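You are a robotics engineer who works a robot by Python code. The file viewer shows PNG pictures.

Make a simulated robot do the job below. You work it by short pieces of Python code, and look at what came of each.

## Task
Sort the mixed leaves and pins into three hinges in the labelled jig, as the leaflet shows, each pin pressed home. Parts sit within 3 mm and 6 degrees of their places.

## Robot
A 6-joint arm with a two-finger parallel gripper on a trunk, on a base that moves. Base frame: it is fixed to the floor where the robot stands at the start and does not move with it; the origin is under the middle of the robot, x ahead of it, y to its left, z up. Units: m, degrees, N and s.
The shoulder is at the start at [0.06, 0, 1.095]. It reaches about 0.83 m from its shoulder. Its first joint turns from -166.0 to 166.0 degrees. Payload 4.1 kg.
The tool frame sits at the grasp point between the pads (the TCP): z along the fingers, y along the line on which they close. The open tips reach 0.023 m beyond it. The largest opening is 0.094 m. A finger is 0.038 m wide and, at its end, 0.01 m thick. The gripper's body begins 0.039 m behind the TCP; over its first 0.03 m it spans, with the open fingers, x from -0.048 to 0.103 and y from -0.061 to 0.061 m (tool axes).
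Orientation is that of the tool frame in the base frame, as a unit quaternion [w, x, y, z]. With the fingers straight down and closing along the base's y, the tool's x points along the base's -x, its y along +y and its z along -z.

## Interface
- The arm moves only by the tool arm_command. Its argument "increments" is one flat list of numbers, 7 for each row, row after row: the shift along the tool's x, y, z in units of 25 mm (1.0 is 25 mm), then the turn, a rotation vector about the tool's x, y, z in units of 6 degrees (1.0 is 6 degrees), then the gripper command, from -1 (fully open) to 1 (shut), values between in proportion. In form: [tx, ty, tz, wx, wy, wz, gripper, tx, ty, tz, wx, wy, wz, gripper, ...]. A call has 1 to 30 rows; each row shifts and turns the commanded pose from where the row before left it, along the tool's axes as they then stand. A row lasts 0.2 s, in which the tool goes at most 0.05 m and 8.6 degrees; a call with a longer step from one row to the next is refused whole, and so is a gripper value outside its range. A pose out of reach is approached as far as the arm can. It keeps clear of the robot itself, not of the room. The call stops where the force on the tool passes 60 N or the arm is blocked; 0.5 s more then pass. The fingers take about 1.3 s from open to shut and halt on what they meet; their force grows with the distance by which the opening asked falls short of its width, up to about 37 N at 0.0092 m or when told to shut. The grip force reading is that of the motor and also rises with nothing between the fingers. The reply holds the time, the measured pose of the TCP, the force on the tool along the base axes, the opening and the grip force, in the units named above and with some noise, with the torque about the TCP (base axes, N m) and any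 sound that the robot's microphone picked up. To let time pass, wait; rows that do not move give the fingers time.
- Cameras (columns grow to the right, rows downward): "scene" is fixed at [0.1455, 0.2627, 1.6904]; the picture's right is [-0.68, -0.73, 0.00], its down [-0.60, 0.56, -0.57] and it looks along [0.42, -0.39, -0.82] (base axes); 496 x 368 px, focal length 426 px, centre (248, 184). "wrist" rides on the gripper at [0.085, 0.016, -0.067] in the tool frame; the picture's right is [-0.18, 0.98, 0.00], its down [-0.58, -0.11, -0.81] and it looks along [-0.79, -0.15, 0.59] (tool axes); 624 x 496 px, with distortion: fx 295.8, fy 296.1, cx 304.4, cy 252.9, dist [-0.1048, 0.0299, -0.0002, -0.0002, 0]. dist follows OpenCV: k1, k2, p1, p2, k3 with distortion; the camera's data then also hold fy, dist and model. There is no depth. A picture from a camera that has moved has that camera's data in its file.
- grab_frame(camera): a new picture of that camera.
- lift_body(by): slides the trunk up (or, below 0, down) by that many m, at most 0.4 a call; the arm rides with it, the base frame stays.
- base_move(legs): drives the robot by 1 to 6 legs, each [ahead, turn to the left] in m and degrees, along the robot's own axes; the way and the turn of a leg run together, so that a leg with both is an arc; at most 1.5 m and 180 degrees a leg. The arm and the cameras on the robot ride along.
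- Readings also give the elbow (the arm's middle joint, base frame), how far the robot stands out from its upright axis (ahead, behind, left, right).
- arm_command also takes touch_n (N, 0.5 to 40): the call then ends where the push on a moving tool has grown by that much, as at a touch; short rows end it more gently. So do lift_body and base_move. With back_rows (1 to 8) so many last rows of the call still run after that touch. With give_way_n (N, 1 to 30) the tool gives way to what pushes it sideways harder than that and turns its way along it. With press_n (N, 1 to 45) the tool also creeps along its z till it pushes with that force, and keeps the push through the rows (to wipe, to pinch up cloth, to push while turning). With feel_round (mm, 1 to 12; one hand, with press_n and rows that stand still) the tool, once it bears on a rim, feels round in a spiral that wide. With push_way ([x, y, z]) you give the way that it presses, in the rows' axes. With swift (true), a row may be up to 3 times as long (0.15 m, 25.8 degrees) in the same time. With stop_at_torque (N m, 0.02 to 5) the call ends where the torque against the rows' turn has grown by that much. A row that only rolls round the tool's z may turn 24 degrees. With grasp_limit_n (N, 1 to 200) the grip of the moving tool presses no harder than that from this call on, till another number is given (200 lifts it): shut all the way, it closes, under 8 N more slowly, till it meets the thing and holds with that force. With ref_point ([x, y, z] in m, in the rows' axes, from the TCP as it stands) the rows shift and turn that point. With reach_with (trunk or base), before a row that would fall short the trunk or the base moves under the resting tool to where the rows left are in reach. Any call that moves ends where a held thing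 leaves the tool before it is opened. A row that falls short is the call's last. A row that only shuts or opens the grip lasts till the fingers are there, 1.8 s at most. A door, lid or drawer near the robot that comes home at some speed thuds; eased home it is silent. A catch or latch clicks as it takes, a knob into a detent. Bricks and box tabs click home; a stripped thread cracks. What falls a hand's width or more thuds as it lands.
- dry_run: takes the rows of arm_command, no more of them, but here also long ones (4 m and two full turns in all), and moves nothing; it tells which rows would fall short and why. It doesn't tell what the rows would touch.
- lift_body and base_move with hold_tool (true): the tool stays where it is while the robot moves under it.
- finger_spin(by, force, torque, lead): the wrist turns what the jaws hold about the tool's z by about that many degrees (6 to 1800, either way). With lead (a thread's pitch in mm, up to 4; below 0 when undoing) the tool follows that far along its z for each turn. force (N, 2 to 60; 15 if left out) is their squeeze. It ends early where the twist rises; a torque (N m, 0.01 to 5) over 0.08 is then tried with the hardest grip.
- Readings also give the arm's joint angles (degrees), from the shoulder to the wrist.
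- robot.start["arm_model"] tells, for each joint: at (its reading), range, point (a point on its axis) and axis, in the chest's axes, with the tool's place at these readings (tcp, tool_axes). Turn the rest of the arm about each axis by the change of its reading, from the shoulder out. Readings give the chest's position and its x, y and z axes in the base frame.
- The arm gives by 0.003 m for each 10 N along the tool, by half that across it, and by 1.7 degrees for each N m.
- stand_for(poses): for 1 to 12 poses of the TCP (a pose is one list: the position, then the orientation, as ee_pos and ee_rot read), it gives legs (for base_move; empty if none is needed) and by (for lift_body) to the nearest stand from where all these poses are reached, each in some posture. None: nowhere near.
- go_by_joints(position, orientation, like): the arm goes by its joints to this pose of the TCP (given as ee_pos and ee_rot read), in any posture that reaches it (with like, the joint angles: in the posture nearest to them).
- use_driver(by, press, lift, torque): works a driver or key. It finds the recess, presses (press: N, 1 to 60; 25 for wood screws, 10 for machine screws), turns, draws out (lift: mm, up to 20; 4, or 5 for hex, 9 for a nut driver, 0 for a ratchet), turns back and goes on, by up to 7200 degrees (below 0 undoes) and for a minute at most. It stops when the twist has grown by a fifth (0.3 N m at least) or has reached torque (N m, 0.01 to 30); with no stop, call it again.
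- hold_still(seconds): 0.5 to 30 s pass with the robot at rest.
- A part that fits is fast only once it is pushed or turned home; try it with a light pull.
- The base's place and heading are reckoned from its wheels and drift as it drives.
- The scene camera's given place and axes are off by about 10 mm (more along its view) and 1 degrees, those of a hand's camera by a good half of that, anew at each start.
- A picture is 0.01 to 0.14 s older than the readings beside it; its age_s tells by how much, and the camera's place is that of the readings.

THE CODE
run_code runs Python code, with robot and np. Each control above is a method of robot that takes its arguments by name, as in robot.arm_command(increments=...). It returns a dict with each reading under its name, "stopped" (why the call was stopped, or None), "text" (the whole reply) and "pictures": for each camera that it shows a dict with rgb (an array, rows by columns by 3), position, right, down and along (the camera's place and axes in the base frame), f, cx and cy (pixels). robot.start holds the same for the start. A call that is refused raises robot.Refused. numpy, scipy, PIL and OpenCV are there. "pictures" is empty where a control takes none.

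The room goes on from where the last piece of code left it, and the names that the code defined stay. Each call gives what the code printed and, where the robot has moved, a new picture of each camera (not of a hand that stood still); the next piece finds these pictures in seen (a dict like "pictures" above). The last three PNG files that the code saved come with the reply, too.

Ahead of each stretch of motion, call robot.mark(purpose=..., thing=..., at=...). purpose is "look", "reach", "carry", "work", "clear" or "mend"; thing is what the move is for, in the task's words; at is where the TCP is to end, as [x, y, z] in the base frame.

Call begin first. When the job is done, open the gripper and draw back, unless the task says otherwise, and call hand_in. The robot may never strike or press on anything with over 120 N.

Request:
begin()

```text
The code runs in /workdir/runs/start0.
time: 0.0
ee_pos: [0.3593, -0.2333, 1.1162]
ee_rot: [-0.001, -0.001, 1.0, 0.0]
force: [-0.5, -0.4, 0.0]
torque: [-0.01, 0.01, 0.03]
width: 0.094
grasp_force: 0.1
joint angles: [38.0, 4.5, 0.0, 110.5, 0.0, 65.0, -38.0]
elbow: [0.1071, -0.0353, 1.4022]
trunk travel left (down, up): [-0.525, 0.065]
robot x, y, heading: [-0.0019, -0.0033, -0.1]
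stands out: [0.413, 0.259, 0.276, 0.296]
chest position: [-0.0002, 0.0005, 1.0943]
chest axes: [[1.0, 0.0, 0.0], [0.0, 1.0, 0.0], [0.0, 0.0, 1.0]]
at 0 s; pictures: scene, wrist
```

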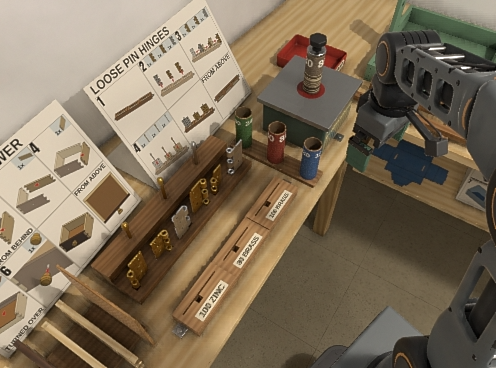

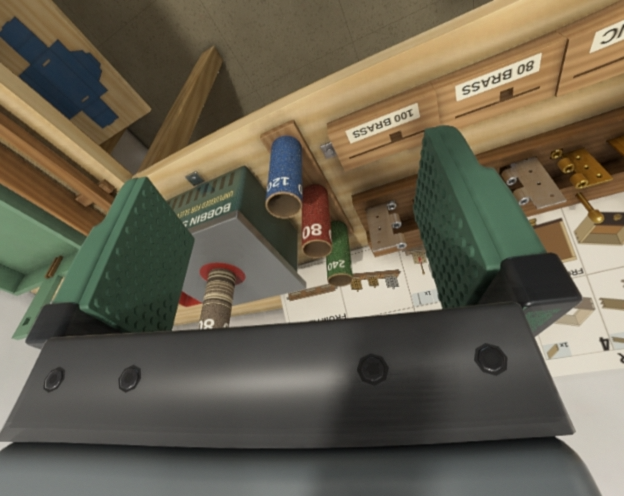

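```python
from PIL import Image
import cv2
print(robot.start.keys())
for k,v in robot.start.items():
    if k!='pictures': print(k,v)
for c,p in robot.start['pictures'].items():
    print(c,{k:v for k,v in p.items() if k!='rgb'})
def save(img,name,box=None,s=4):
    im=Image.fromarray(img)
    if box: im=im.crop(box)
    im=im.resize((int(im.width*s),int(im.height*s)),Image.LANCZOS); im.save(name)
S0=robot.start['pictures']['scene']; W0=robot.start['pictures']['wrist']
save(S0['rgb'],'a.png',(70,0,260,190),6)
save(S0['rgb'],'b.png',(80,120,320,350),5)
save(W0['rgb'],'c.png',(280,0,624,350),4)
```

```text
dict_keys(['stopped', 'text', 'time', 'ee_pos', 'ee_rot', 'force', 'torque', 'width', 'grasp_force', 'joint angles', 'elbow', 'trunk travel left (down, up)', 'robot x, y, heading', 'stands out', 'chest position', 'chest axes', 'pictures', 'arm_model'])
stopped None
text time: 0.0
ee_pos: [0.3593, -0.2333, 1.1162]
ee_rot: [-0.001, -0.001, 1.0, 0.0]
force: [-0.5, -0.4, 0.0]
torque: [-0.01, 0.01, 0.03]
width: 0.094
grasp_force: 0.1
joint angles: [38.0, 4.5, 0.0, 110.5, 0.0, 65.0, -38.0]
elbow: [0.1071, -0.0353, 1.4022]
trunk travel left (down, up): [-0.525, 0.065]
robot x, y, heading: [-0.0019, -0.0033, -0.1]
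stands out: [0.413, 0.259, 0.276, 0.296]
chest position: [-0.0002, 0.0005, 1.0943]
chest axes: [[1.0, 0.0, 0.0], [0.0, 1.0, 0.0], [0.0, 0.0, 1.0]]
time 0.0
ee_pos [0.3593, -0.2333, 1.1162]
ee_rot [-0.001, -0.001, 1.0, 0.0]
force [-0.5, -0.4, 0.0]
torque [-0.01, 0.01, 0.03]
width 0.094
grasp_force 0.1
joint angles [38.0, 4.5, 0.0, 110.5, 0.0, 65.0, -38.0]
elbow [0.1071, -0.0353, 1.4022]
trunk travel left (down, up) [-0.525, 0.065]
robot x, y, heading [-0.0019, -0.0033, -0.1]
stands out [0.413, 0.259, 0.276, 0.296]
chest position [-0.0002, 0.0005, 1.0943]
chest axes [[1.0, 0.0, 0.0], [0.0, 1.0, 0.0], [0.0, 0.0, 1.0]]
arm_model {'at': [37.99, 4.46, 0.0, 110.55, 0.0, 64.99, -37.99], 'range': [[-164.0, 164.0], [-84.0, 118.0], [0.0, 0.0], [2.0, 147.0], [-164.0, 164.0], [-115.0, 115.0], [-172.0, 172.0]], 'point': [[0.06, 0.0, -0.1608], [0.06, 0.0, 0.0001], [0.0658, -0.0045, 0.0934], [0.1076, -0.0372, 0.3085], [0.1967, -0.1068, 0.2957], [0.3603, -0.2345, 0.1989], [0.3603, -0.2345, 0.1289]], 'axis': [[0.0, 0.0, -1.0], [0.6156, 0.7881, 0.0], [0.0, 0.0, 0.0], [0.6156, 0.7881, 0.0], [0.7142, -0.5579, -0.4228], [0.6156, 0.7881, 0.0], [0.0, 0.0, -1.0]], 'slides': [False, False, False, False, False, False, False], 'tcp': [0.3603, -0.2345, 0.0219], 'tool_axes': [[-1.0, 0.0, 0.0], [0.0, 1.0, 0.0], [0.0, 0.0, -1.0]]}
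scene {'position': array([0.1455, 0.2627, 1.6904]), 'right': array([-0.6804, -0.7328,  0.    ]), 'down': array([-0.6035,  0.5603, -0.5674]), 'along': array([ 0.4158, -0.386 , -0.8235]), 'f': 425.6, 'cx': 248.0, 'cy': 184.0, 'age_s': 0.13}
wrist {'position': array([ 0.2762, -0.2183,  1.1837]), 'right': array([0.1827, 0.9832, 0.0017]), 'down': array([ 0.5806, -0.1094,  0.8068]), 'along': array([ 0.7934, -0.1465, -0.5908]), 'f': 295.8, 'cx': 304.4, 'cy': 252.9, 'fy': 296.1, 'dist': array([-0.1048,  0.0299, -0.0002, -0.0002,  0.    ]), 'model': 'radial', 'age_s': 0.1}
at 0 s; pictures: a.png, b.png, c.png
```

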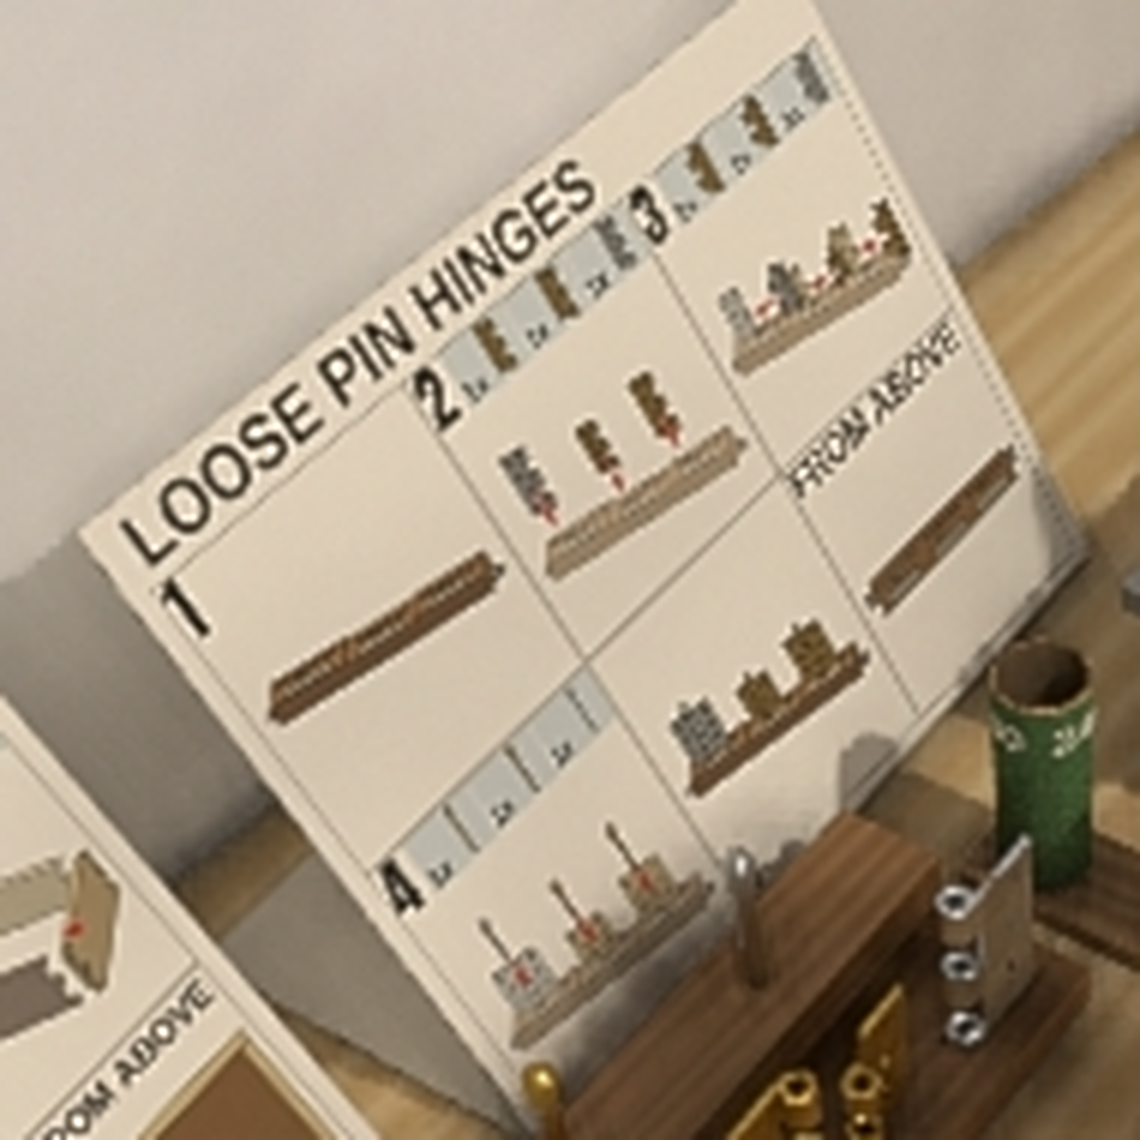

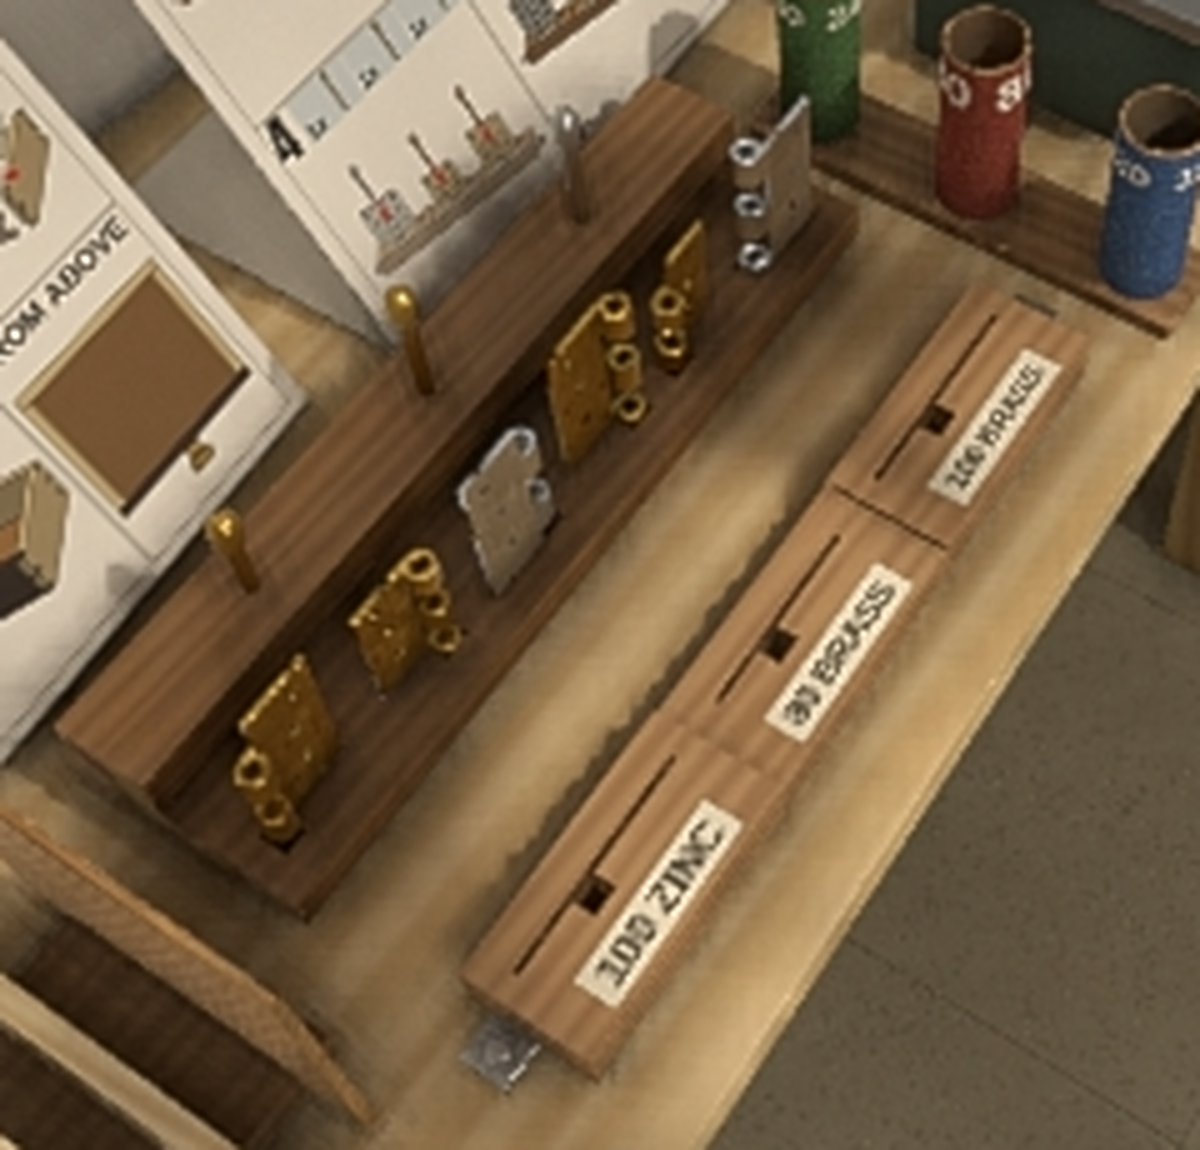

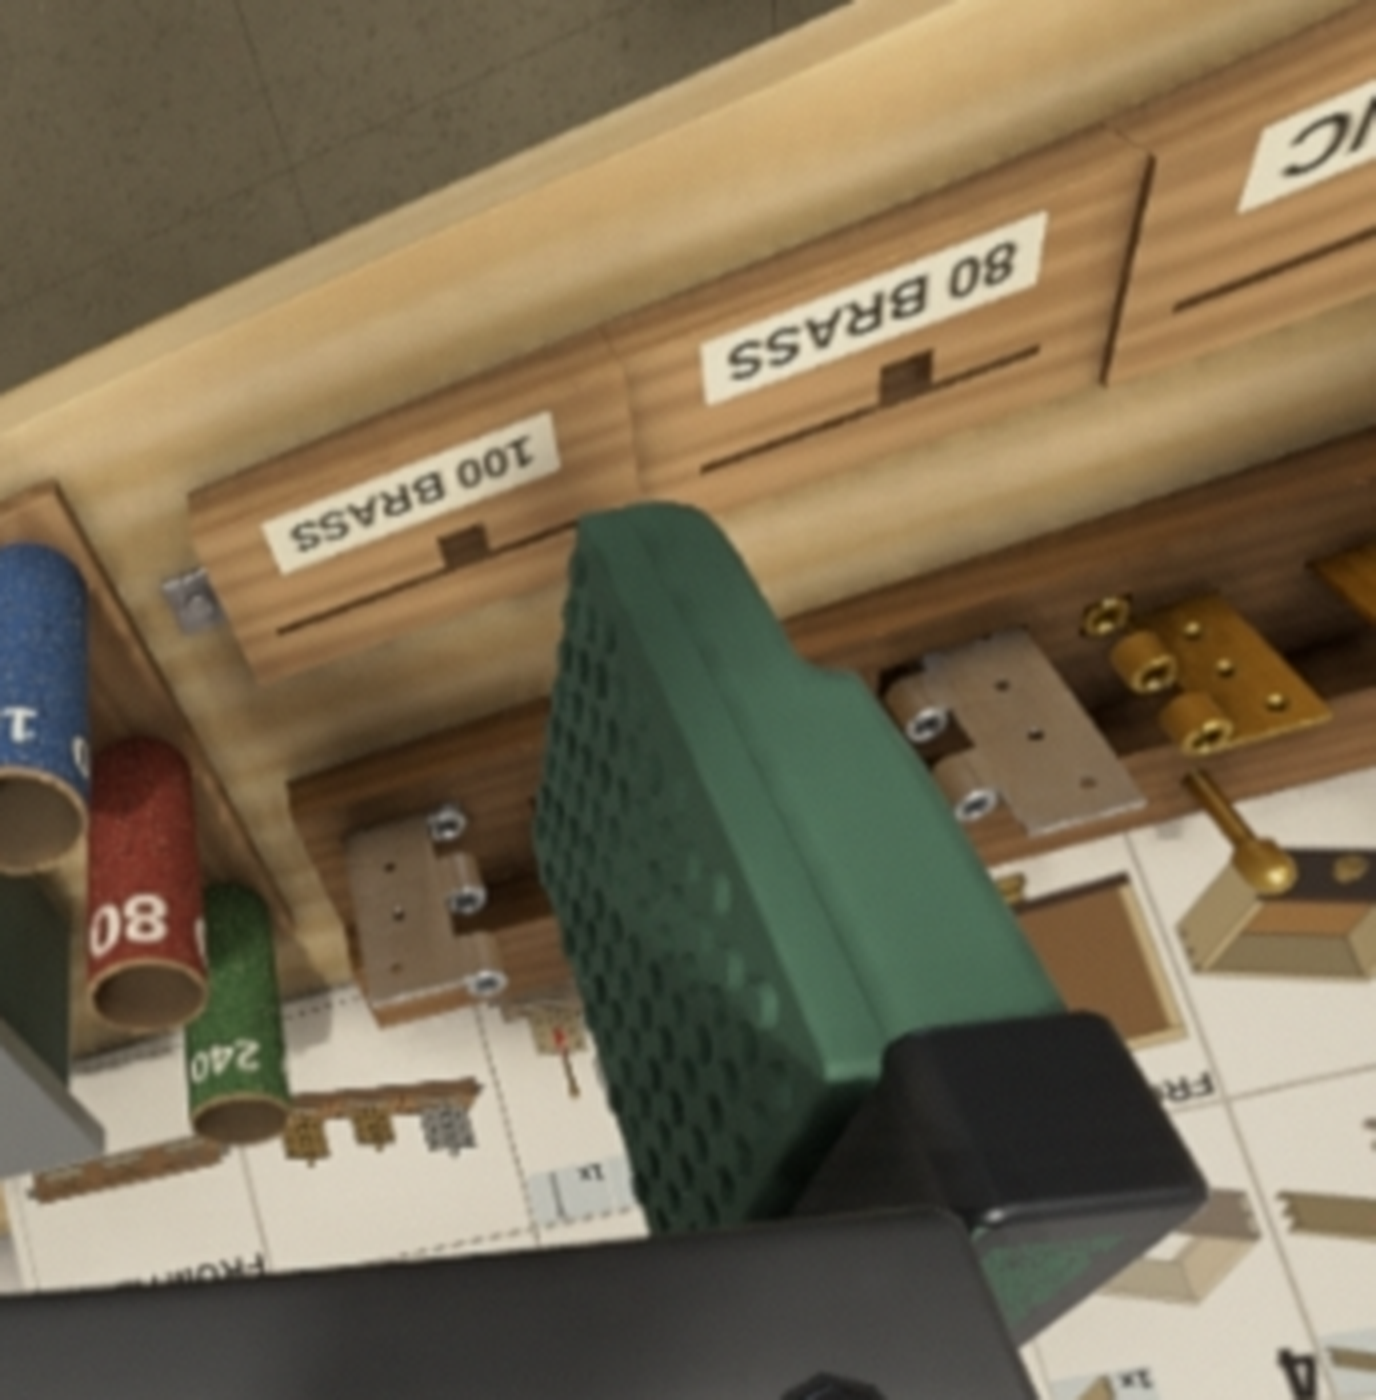

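```python
def avg(cam,n=8):
    ims=[];
    for i in range(n):
        r=robot.grab_frame(camera=cam); p=r['pictures'][cam]; ims.append(p['rgb'].astype(np.float32))
    p=dict(p); p['f32']=np.mean(ims,0); p['rgb']=np.clip(p['f32']+.5,0,255).astype(np.uint8); p['r']={k:v for k,v in r.items() if k!='pictures'}
    p['std']=np.std(ims,0).mean()
    return p
SA=avg('scene',12); WA=avg('wrist',8)
print(SA['std'],WA['std'],SA['r']['time'])
print({k:v for k,v in WA.items() if k not in('rgb','f32')})
save(SA['rgb'],'a.png',(135,0,235,100),12)
save(SA['rgb'],'b.png',(110,130,260,300),8)
save(SA['rgb'],'c.png',None,3)
```

```text
Traceback (most recent call last):
  File "code2", line 10, in <module>
    print(SA['std'],WA['std'],SA['r']['time'])
                              ~~~~~~~^^^^^^^^
KeyError: 'time'
at 0 s; pictures: none, as the robot has not moved
```

```python
print(SA['std'],WA['std'],SA['r'])
print({k:v for k,v in WA.items() if k not in('rgb','f32')})
save(SA['rgb'],'a.png',(135,0,235,100),12)
save(SA['rgb'],'b.png',(110,130,260,300),8)
save(SA['rgb'],'c.png',None,3)
```

```text
0.7534582 4.9262104 {'stopped': None, 'text': 'taken', 'taken': ''}
{'position': array([ 0.2762, -0.2183,  1.1837]), 'right': array([0.1827, 0.9832, 0.0017]), 'down': array([ 0.5806, -0.1094,  0.8068]), 'along': array([ 0.7934, -0.1465, -0.5908]), 'f': 295.8, 'cx': 304.4, 'cy': 252.9, 'fy': 296.1, 'dist': array([-0.1048,  0.0299, -0.0002, -0.0002,  0.    ]), 'model': 'radial', 'age_s': 0.1, 'r': {'stopped': None, 'text': 'taken', 'taken': ''}, 'std': np.float32(4.9262104)}
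at 0 s; pictures: a.png, b.png, c.png
```

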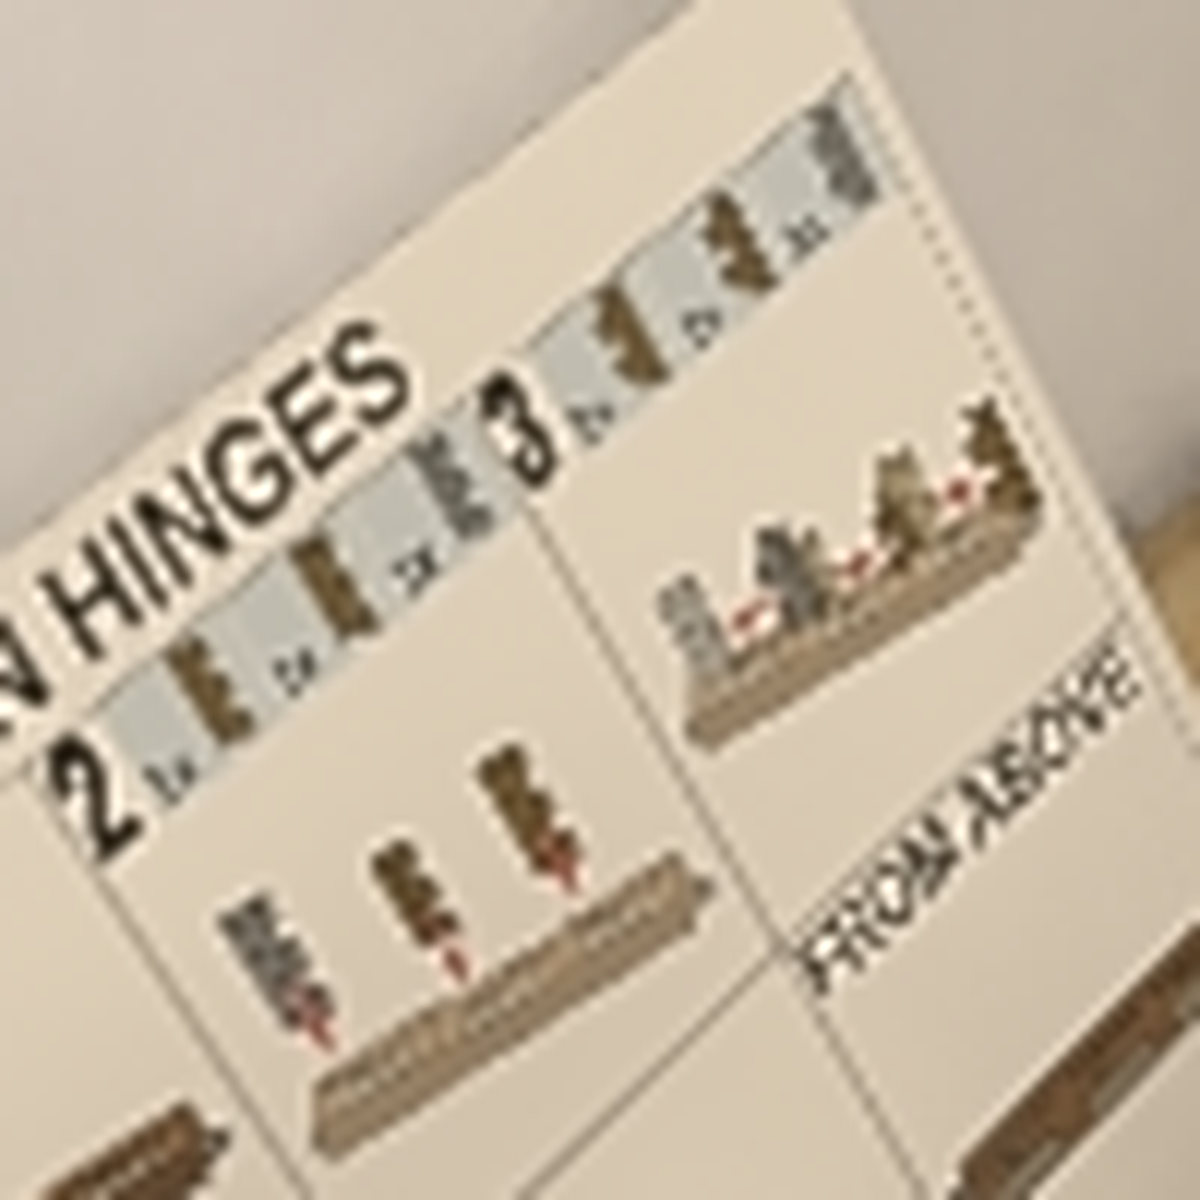

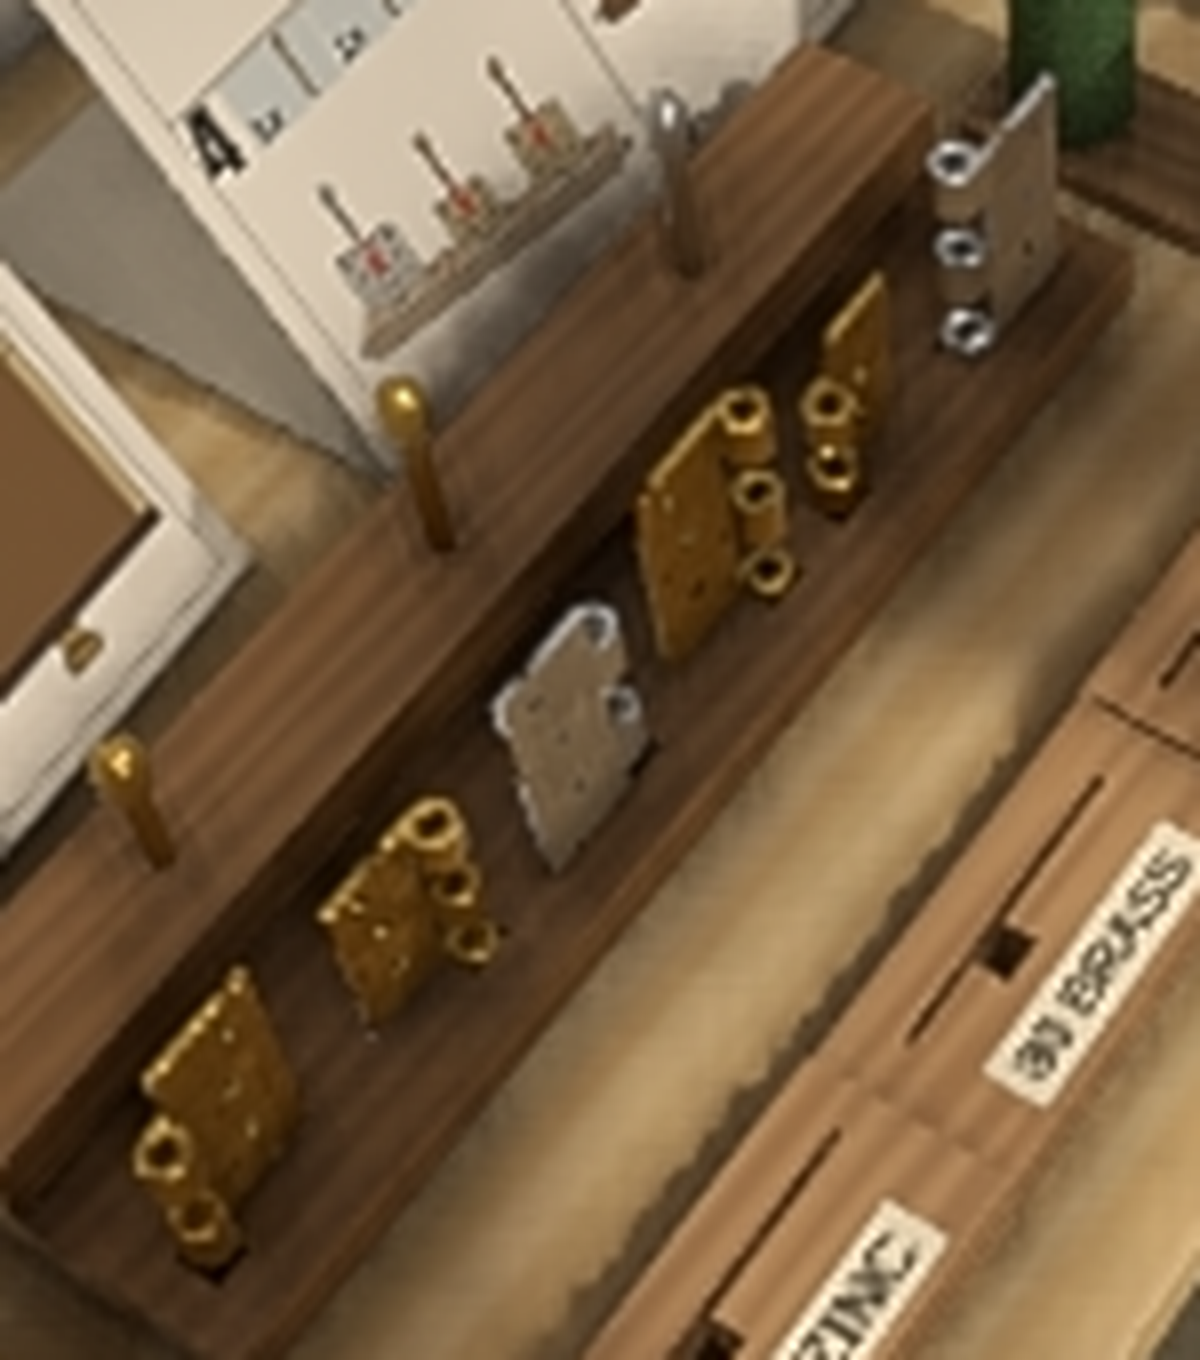

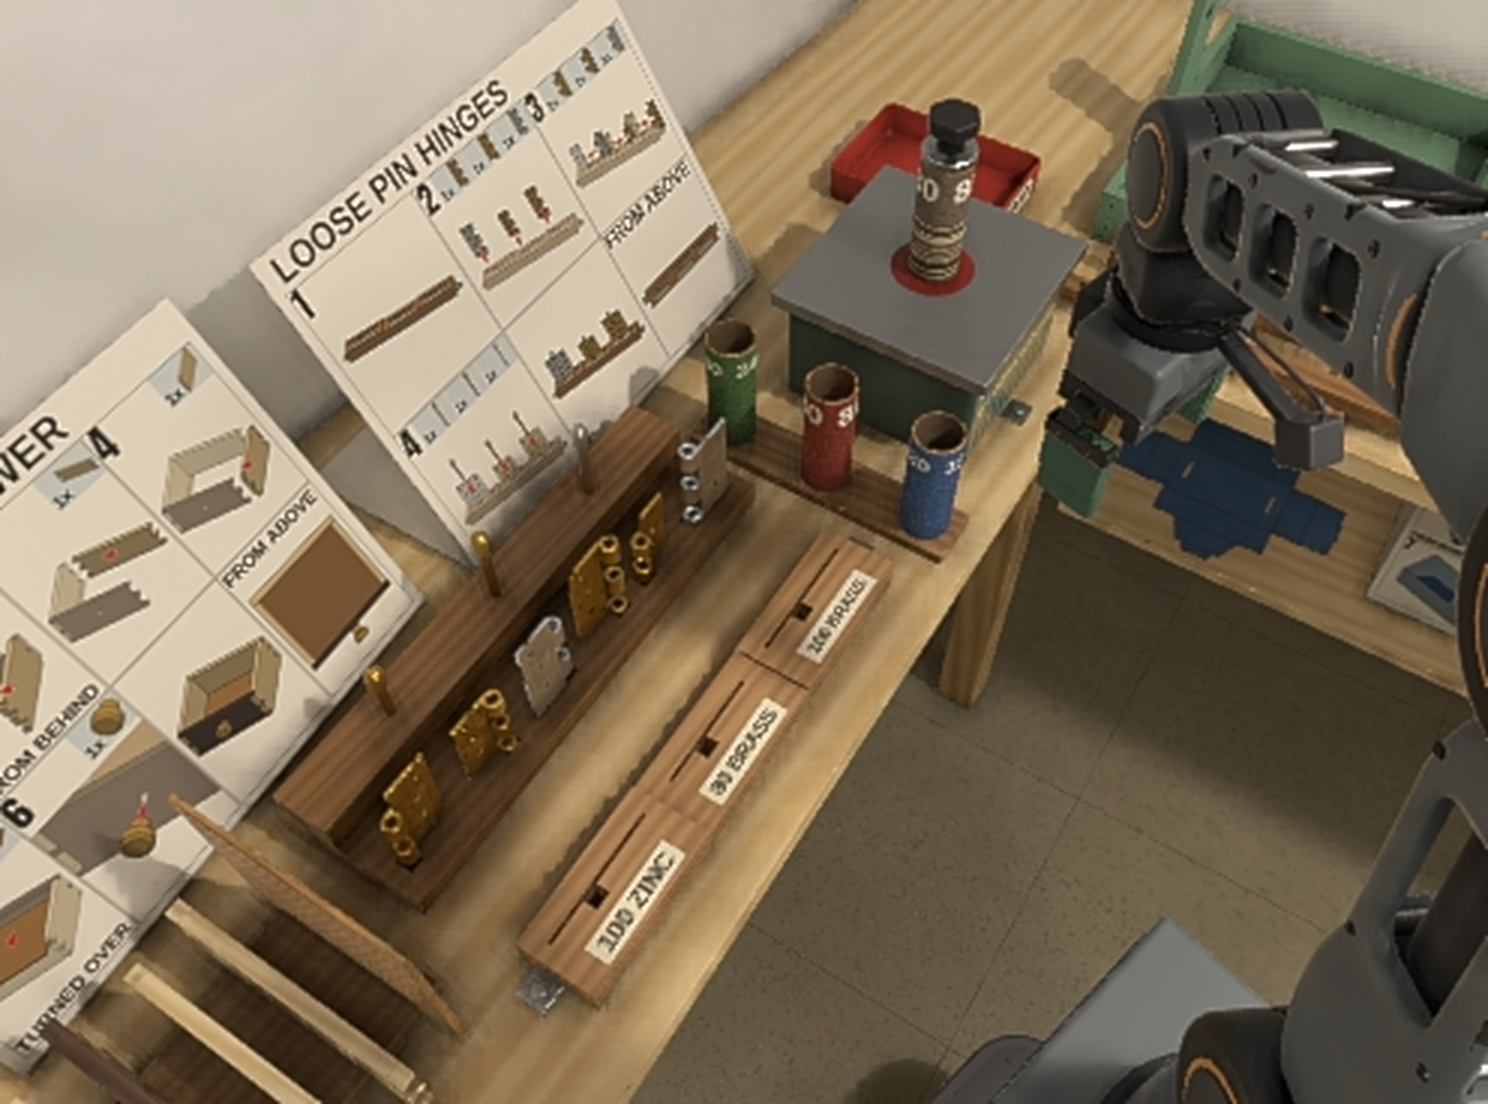

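```python
from scipy.spatial.transform import Rotation as Ro
np.set_printoptions(precision=4,suppress=True,linewidth=150)
def Rc(p): return np.array([p['right'],p['down'],p['along']]).T
def K(p): return np.array([[p['f'],0,p['cx']],[0,p.get('fy',p['f']),p['cy']],[0,0,1.]])
def ray(p,uv):
    d=p.get('dist',np.zeros(5))
    n=cv2.undistortPointsIter(np.array(uv,float).reshape(1,1,2),K(p),np.array(d,float),None,None,(3,50,1e-9)).ravel()
    v=Rc(p)@np.array([n[0],n[1],1]); return np.array(p['position']),v/np.linalg.norm(v)
def tri(rs):
    A=np.zeros((3,3));b=np.zeros(3)
    for o,v in rs:
        M=np.eye(3)-np.outer(v,v);A+=M;b+=M@o
    x=np.linalg.solve(A,b)
    return x,[np.linalg.norm(np.cross(x-o,v)) for o,v in rs]
def onz(p,uv,z):
    o,v=ray(p,uv); return o+v*(z-o[2])/v[2]
def sb(u,v): return (80+u/5,120+v/5)
def wc(u,v): return (280+u/4,v/4)
pairs={'h100b':(sb(936,419),wc(464,547)),'h80b':(sb(779,644),wc(905,375)),
'100b_long':(sb(996,316),wc(278,632)),'80b_long':(sb(838,536),wc(701,470)),'80b_short':(sb(720,700),wc(1040,349)),'z_long':(sb(674,756),wc(1175,307)),
'L6top':(sb(746,151),wc(486,982)),'L6mid':(sb(750,205),wc(467,898)),'L6bot':(sb(755,257),wc(447,823)),
'L2top':(sb(420,564),wc(1208,738)),'L2bot':(sb(444,637),wc(1107,615)),'pin1':(sb(226,526),wc(1268,868)),
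'L6corner':(sb(806,97),wc(376,1003)),'L2corner':(sb(352,622),wc(1332,718))}
for k,(a,b) in pairs.items():
    x,e=tri([ray(SA,a),ray(WA,b)]); print(k,x,np.array(e))
```

```text
h100b [ 0.5103 -0.1366  0.8309] [0.0036 0.0036]
h80b [ 0.4736 -0.0033  0.8274] [0.0023 0.0023]
100b_long [ 0.5326 -0.2     0.8322] [0.0041 0.0041]
80b_long [ 0.4967 -0.0604  0.8268] [0.003 0.003]
80b_short [0.4702 0.0344 0.8296] [0.0021 0.0021]
z_long [0.4623 0.067  0.8328] [0.0016 0.0016]
L6top [ 0.6407 -0.1367  0.915 ] [0.0034 0.0034]
L6mid [ 0.6399 -0.1364  0.8742] [0.0032 0.0032]
L6bot [ 0.639  -0.1368  0.8329] [0.0036 0.0036]
L2top [0.5779 0.1034 0.8952] [0.0018 0.0018]
L2bot [0.5774 0.1042 0.828 ] [0.002 0.002]
pin1 [0.6422 0.1546 0.9041] [0.001 0.001]
L6corner [ 0.6439 -0.1781  0.9173] [0.0029 0.0029]
L2corner [0.5748 0.1404 0.8959] [0.0018 0.0018]
at 0 s; pictures: none, as the robot has not moved
```

```python
def proj(p,X):
    X=np.asarray(X,float); sh=X.shape[:-1]; X=X.reshape(-1,3)
    c=(X-np.array(p['position']))@Rc(p); x=c[:,0]/c[:,2]; y=c[:,1]/c[:,2]
    k1,k2,p1,p2,k3=p.get('dist',np.zeros(5)); r2=x*x+y*y; g=1+k1*r2+k2*r2*r2
    xd=x*g+2*p1*x*y+p2*(r2+2*x*x); yd=y*g+p1*(r2+2*y*y)+2*p2*x*y
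    out=np.stack([p['f']*xd+p['cx'],p.get('fy',p['f'])*yd+p['cy']],1); out[c[:,2]<=0]=-1e4
    return out.reshape(*sh,2)
def rect(p,o,ex,ey,rx,ry,res,off=0.5):
    a=np.arange(rx[0],rx[1],res); b=np.arange(ry[0],ry[1],res)
    X=np.array(o)+a[None,:,None]*np.array(ex)+b[:,None,None]*np.array(ey)
    uv=(proj(p,X)-off).astype(np.float32)
    return cv2.remap(p['rgb'],uv[...,0],uv[...,1],cv2.INTER_CUBIC)
th=np.radians(15.0); U=np.array([np.sin(th),-np.cos(th),0]); N=np.array([np.cos(th),np.sin(th),0]); Z=np.array([0,0,1.])
O=np.array([0.4736,-0.0033,0.83])
a=rect(SA,O,U,-N,(-.3,.35),(-.25,.1),.0005); b=rect(WA,O,U,-N,(-.3,.35),(-.25,.1),.0005)
Image.fromarray(np.vstack([a,b])).save('a.png')
# leaflet
```

```text
at 0 s; pictures: a.png
```

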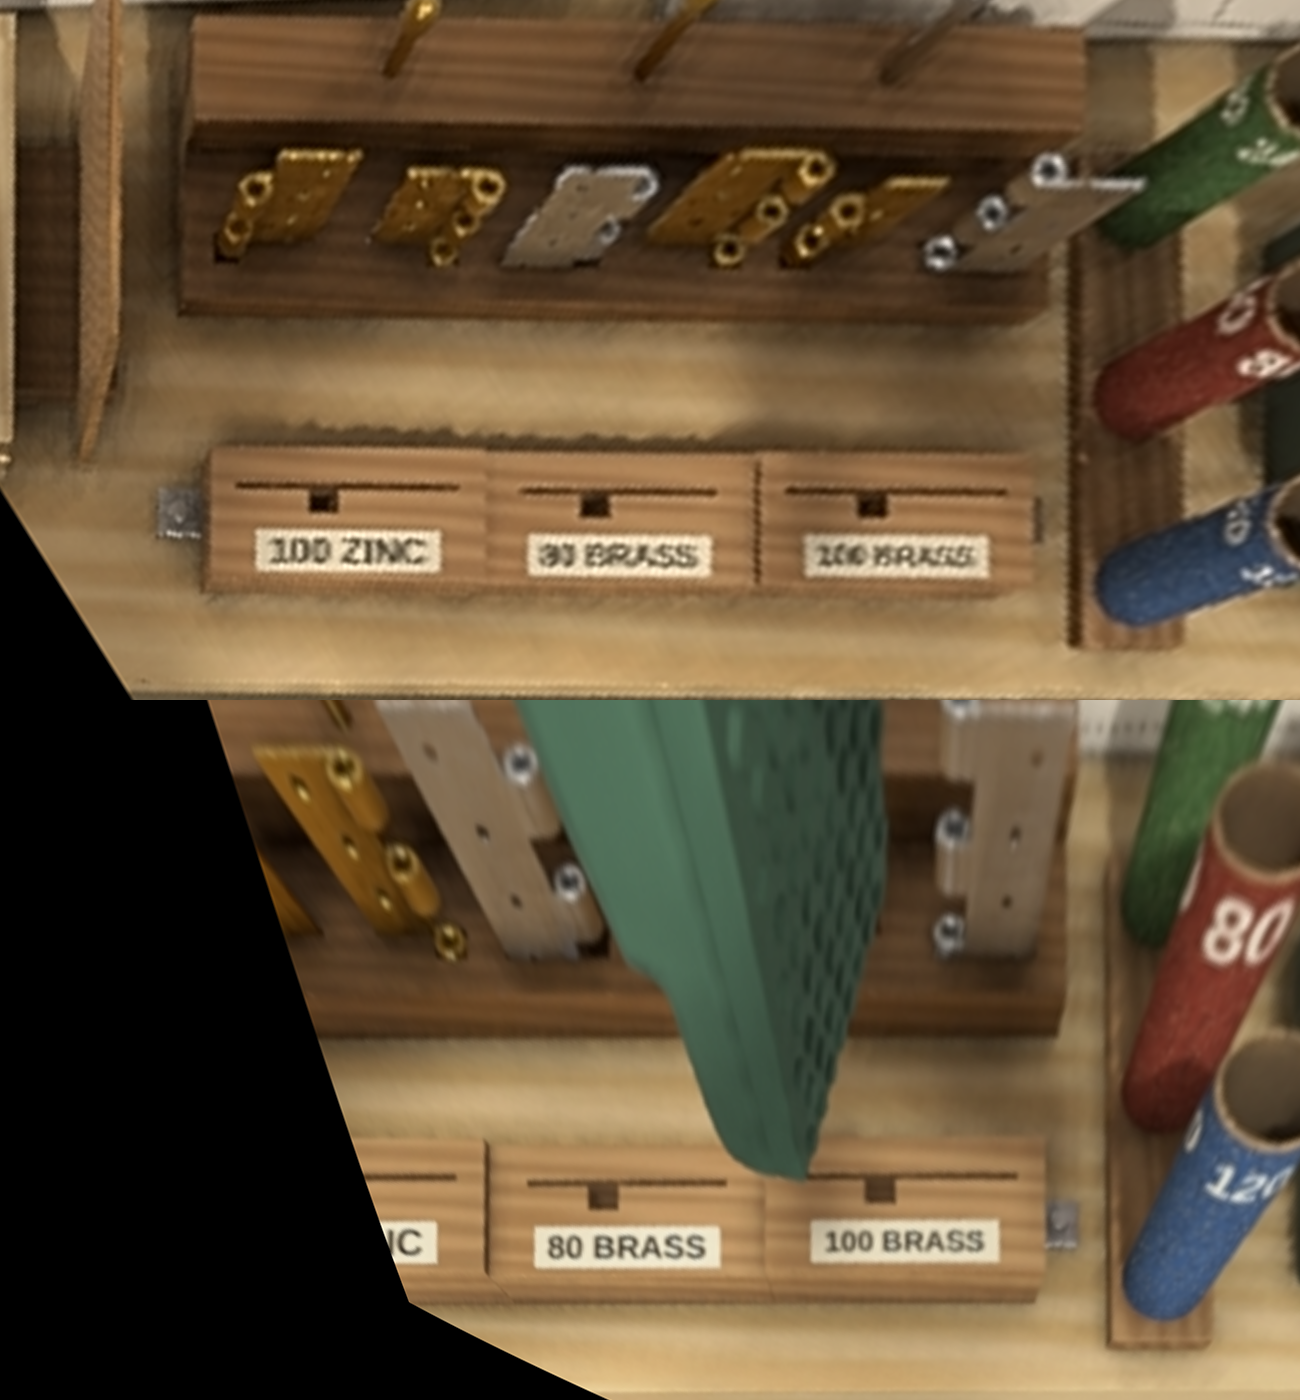

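```python
def un(x): x=np.asarray(x); return np.array([(x-O)@U,(x-O)@N,x[2]])
def P(u,n,z): return np.array([*(O+u*U+n*N)[:2],z])
def sc(u,v): return (u/3,v/3)
for k,(a,b) in {'blue':(sc(937,431),(284,205)),'red':(sc(831,384),(317,248)),'green':(sc(731,337),(340,280)),'sandcorner':(sc(773,297),(306,287)),'sandc2':(sc(984,391),(238,217))}.items():
    x,e=tri([ray(SA,a),ray(WA,b)]); print(k,un(x),np.array(e))
for k,(a,b) in pairs.items():
    x,e=tri([ray(SA,a),ray(WA,b)]); print(k,un(x))
def onplane(p,uv,o,n):
    a,v=ray(p,uv); return a+v*((np.array(o)-a)@n)/(v@n)
def s8(u,v): return (110+u/8,130+v/8)
pn=un(tri([ray(SA,pairs['pin1'][0]),ray(WA,pairs['pin1'][1])])[0])[1]
for k,uv in {'p1':s8(120,765),'p1b':s8(163,860),'p2':s8(402,402),'p2b':s8(441,545),'p3':s8(668,112),'p3b':s8(690,270)}.items():
    print(k,un(onplane(SA,uv,P(0,pn,0),N)))
for k,uv in {'L1c':s8(240,972),'L1c2':s8(148,1080),'L2c':s8(325,915),'L3c':s8(500,712),'L4c':s8(645,497),'L5c':s8(878,275),'L5c2':s8(830,340),'L6c':s8(1047,78)}.items():
    print(k,un(onplane(SA,uv,P(0,0.132,0),N)))
# drawer panel: bottom front end vs. top far end
print('panel',un(onz(SA,sc(462,1030),0.82)), [un(onz(SA,sc(175,797),z)) for z in (0.85,0.9,0.95)])
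def pose(r):
    q=r['ee_rot']; return np.array(r['ee_pos']),Ro.from_quat([q[1],q[2],q[3],q[0]]).as_matrix()
p0,R0=pose(robot.start)
print(R0.T@(WA['position']-p0),'\n',R0.T@Rc(WA))
im=cv2.resize(WA['rgb'],None,fx=2.5,fy=2.5,interpolation=cv2.INTER_CUBIC)
for s in(1,-1):
    pts=np.array([[.019,s*.047,-.039],[.019,s*.047,.023],[-.019,s*.047,.023],[-.019,s*.047,-.039]])
    uv=proj(WA,p0+pts@R0.T)*2.5
    cv2.polylines(im,[uv.astype(np.int32)],False,(255,0,0),1)
Image.fromarray(im).save('a.png')
```

```text
blue [ 0.283  -0.0331  0.9285] [0.0036 0.0036]
red [0.2809 0.0603 0.9295] [0.0036 0.0036]
green [0.2807 0.1546 0.9311] [0.0036 0.0036]
sandcorner [0.339  0.1491 0.9319] [0.0045 0.0045]
sandc2 [ 0.3355 -0.0479  0.9368] [0.0058 0.0058]
h100b [0.1383 0.0009 0.8309]
h80b [-0.      0.      0.8274]
100b_long [0.2052 0.006  0.8322]
80b_long [0.0612 0.0076 0.8268]
80b_short [-0.0373  0.0064  0.8296]
z_long [-0.0708  0.0072  0.8328]
L6top [0.1721 0.1268 0.915 ]
L6mid [0.1716 0.1262 0.8742]
L6bot [0.1718 0.1252 0.8329]
L2top [-0.0761  0.1283  0.8952]
L2bot [-0.0769  0.1281  0.828 ]
pin1 [-0.1088  0.2037  0.9041]
L6corner [0.2129 0.1193 0.9173]
L2corner [-0.1126  0.1349  0.8959]
p1 [-0.1099  0.2037  0.9019]
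p1b [-0.1108  0.2037  0.8494]
p2 [0.0128 0.2037 0.9203]
p2b [0.0117 0.2037 0.8486]
p3 [0.1366 0.2037 0.9194]
p3b [0.1349 0.2037 0.8447]
L1c [-0.1422  0.132   0.914 ]
L1c2 [-0.1765  0.132   0.9143]
L2c [-0.1139  0.132   0.8976]
L3c [-0.0414  0.132   0.8953]
L4c [0.027  0.132  0.9123]
L5c [0.1379 0.132  0.889 ]
L5c2 [0.1127 0.132  0.8857]
L6c [0.2303 0.132  0.8865]
panel [-0.2562  0.0249  0.82  ] [array([-0.243 ,  0.2883,  0.85  ]), array([-0.2489,  0.2564,  0.9   ]), array([-0.2548,  0.2245,  0.95  ])]
[ 0.0832  0.0152 -0.0673] 
 [[-0.1847 -0.5788 -0.7943]
 [ 0.9828 -0.1106 -0.1481]
 [-0.0021 -0.808   0.5892]]
at 0 s; pictures: a.png
```

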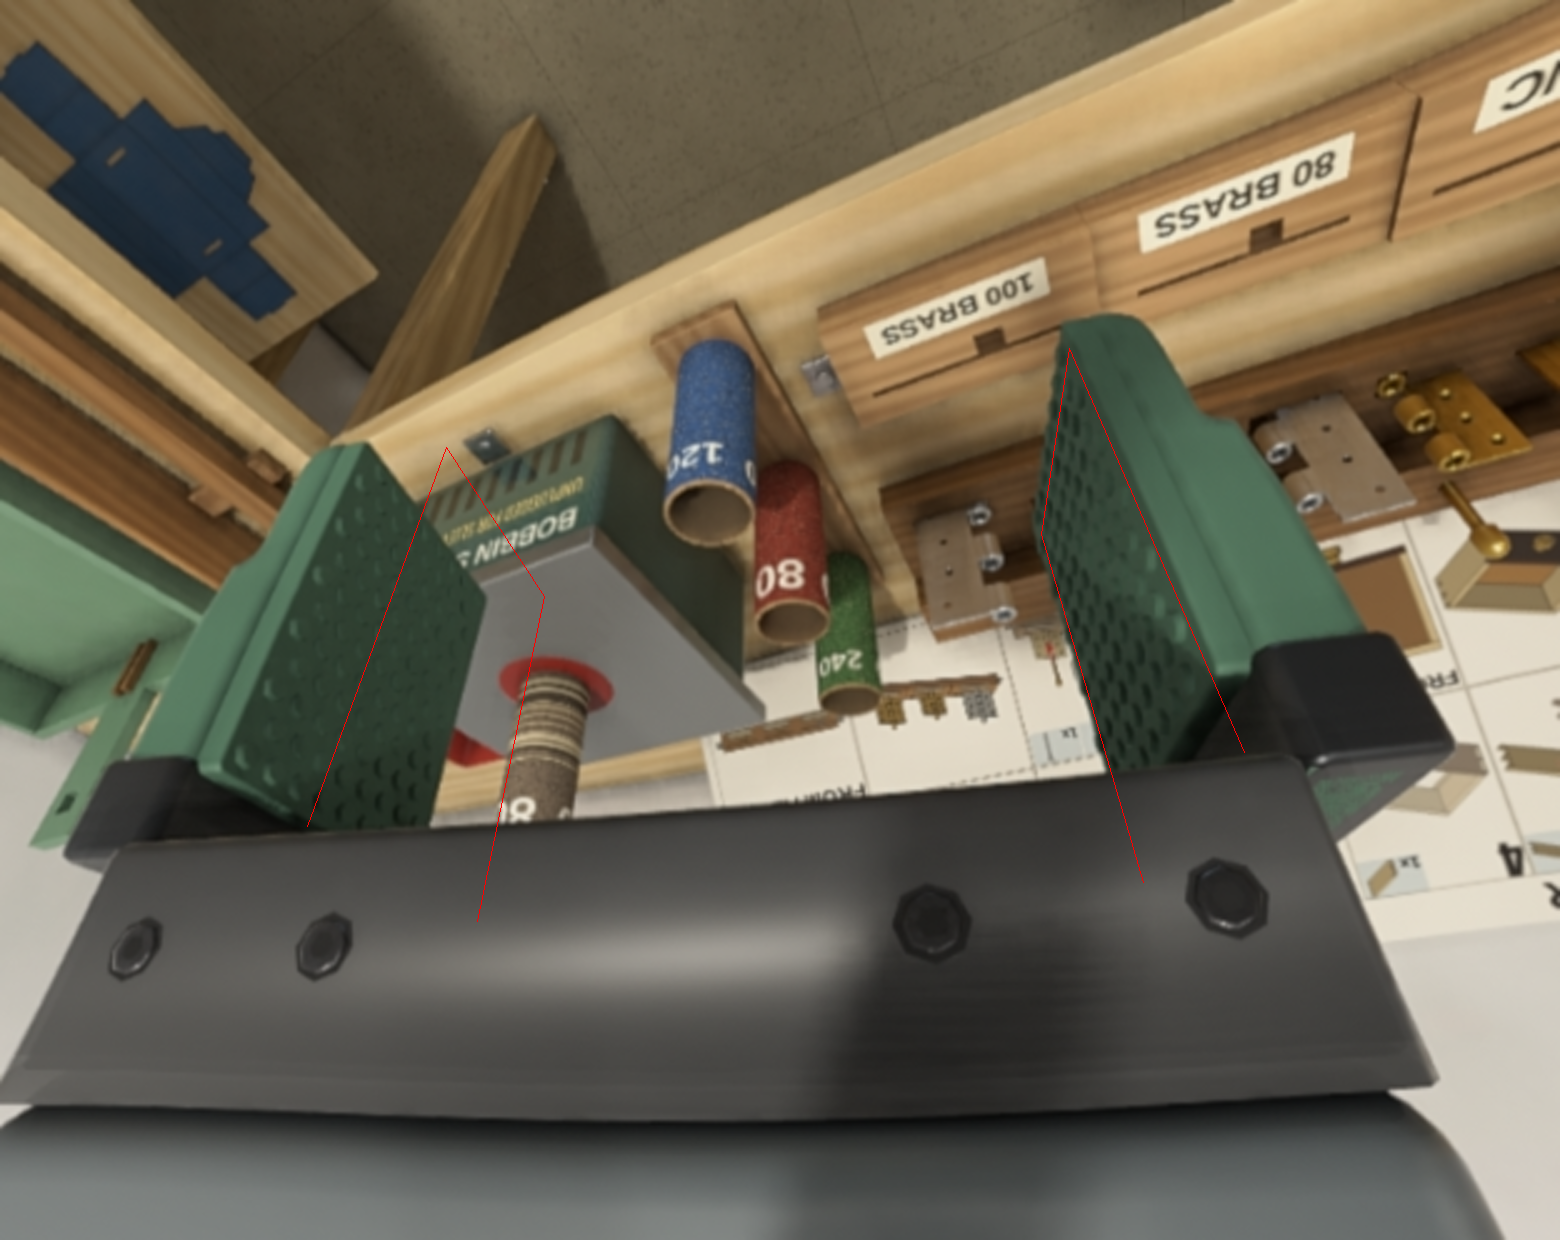

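```python
from scipy.spatial.transform import Slerp
from scipy.interpolate import CubicSpline
LOG=[]; VIEWS={}
def Rdown(yaw):  # yaw: heading of tool x in base, degrees
    c,s=np.cos(np.radians(yaw)),np.sin(np.radians(yaw))
    return np.array([[c,s,0],[s,-c,0],[0,0,-1.]])
def yawof(R): return np.degrees(np.arctan2(R[1,0],R[0,0]))%360
CMD={'p':np.array([0.3601,-0.2340,1.1162]),'R':Rdown(180),'g':-1.0}
def gw(w): return 1-2*w/0.094
def rows_for(poses):
    p,R=CMD['p'].copy(),CMD['R'].copy(); rows=[]
    for q,Q,g in poses:
        t=R.T@(q-p)/0.025; w=np.degrees(Ro.from_matrix(R.T@Q).as_rotvec())/6
        rows+= [*map(float,t),*map(float,w),float(np.clip(g,-1,1))]; p,R=np.array(q),Q
    return rows
def report(r):
    p,R=pose(r)
    print('t',r['time'],'stop:',r['stopped'],'| meas un',un(p),'yaw %.2f'%yawof(R),'z',R[:,2],'| cmd un',un(CMD['p']),'| F',r['force'],'T',r['torque'],'w',r['width'],'gf',r['grasp_force'],'q',r['joint angles'])
    extra=[l for l in r['text'].split('\n') if l.split(':')[0] not in ('time','ee_pos','ee_rot','force','torque','width','grasp_force','joint angles','elbow','trunk travel left (down, up)','robot x, y, heading','stands out','chest position','chest axes')]
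    if extra: print('   ',extra)
def run(poses,**kw):
    rows=rows_for(poses)
    r=robot.arm_command(increments=rows,**kw)
    CMD['p'],CMD['R'],CMD['g']=np.array(poses[-1][0]),poses[-1][1],poses[-1][2]
    LOG.append((dict(CMD),r)); report(r); return r
def ease(n,a=0.25):
    t=np.linspace(0,1,400); v=np.minimum(1,np.minimum(t/a+.15,(1-t)/a+.15)); s=np.cumsum(v); s=(s-s[0])/(s[-1]-s[0])
    return np.interp(np.arange(1,n+1)/n,t,s)
def line(p1,R1=None,g=None,n=None,v=0.03,w=7.0):
    p0,R0,g0=CMD['p'],CMD['R'],CMD['g']; R1=R0 if R1 is None else R1; g=g0 if g is None else g
    rv=Ro.from_matrix(R0.T@R1).as_rotvec()
    if n is None: n=int(max(1,np.ceil(1.25*max(np.linalg.norm(p1-p0)/v,np.degrees(np.linalg.norm(rv))/w))))
    return [(p0+(p1-p0)*s,R0@Ro.from_rotvec(rv*s).as_matrix(),g) for s in ease(n)]
def view(name,n=5):
    p=avg('wrist',n); p['read']=LOG[-1][1]; p['cmd']=LOG[-1][0]; VIEWS[name]=p; return p
WA['read']=robot.start; WA['cmd']=dict(CMD); VIEWS['start']=WA
YR=285.0
allp=line(P(0.035,0.13,0.98),Rdown(YR),n=20)
print(robot.dry_run(increments=rows_for(allp))['text'])
robot.mark(purpose='reach',thing='100 brass three-knuckle leaf',at=P(0.035,0.13,0.915).tolist())
r=run(line(P(0.135,-0.03,1.06),Rdown(258),g=gw(0.06)))
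v=view('A')
print(r['text']); print({k:x for k,x in v.items() if k in('position','right','down','along')})
save(v['rgb'],'a.png',None,2.5)
```

```text
every row is in reach
t 3.2 stop: None | meas un [ 0.1359 -0.0311  1.0619] yaw 258.14 z [-0.0016 -0.0013 -1.    ] | cmd un [ 0.135 -0.03   1.06 ] | F [-0.7, 0.8, 0.5] T [0.0, -0.01, 0.02] w 0.0601 gf 0.0 q [18.7, 18.9, 0.0, 101.7, -0.2, 59.6, -96.7]
    ["joints allow a turn about the tool's z of: [270.0, -70.0]"]
time: 3.2
ee_pos: [0.4787, -0.1426, 1.0619]
ee_rot: [-0.001, -0.63, 0.776, 0.0]
force: [-0.7, 0.8, 0.5]
torque: [0.0, -0.01, 0.02]
width: 0.0601
grasp_force: 0.0
joint angles: [18.7, 18.9, 0.0, 101.7, -0.2, 59.6, -96.7]
elbow: [0.1876, -0.0418, 1.3781]
joints allow a turn about the tool's z of: [270.0, -70.0]
trunk travel left (down, up): [-0.525, 0.065]
robot x, y, heading: [-0.0019, -0.0033, -0.1]
stands out: [0.533, 0.259, 0.276, 0.268]
chest position: [-0.0001, 0.0005, 1.0943]
chest axes: [[1.0, 0.0, -0.0001], [0.0, 1.0, -0.0001], [0.0001, 0.0001, 1.0]]
{'position': array([ 0.4465, -0.2216,  1.1282]), 'right': array([-0.924 ,  0.3824,  0.0051]), 'down': array([0.2309, 0.5472, 0.8045]), 'along': array([ 0.3049,  0.7445, -0.5939])}
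at 3 s; pictures: scene, wrist, a.png
```

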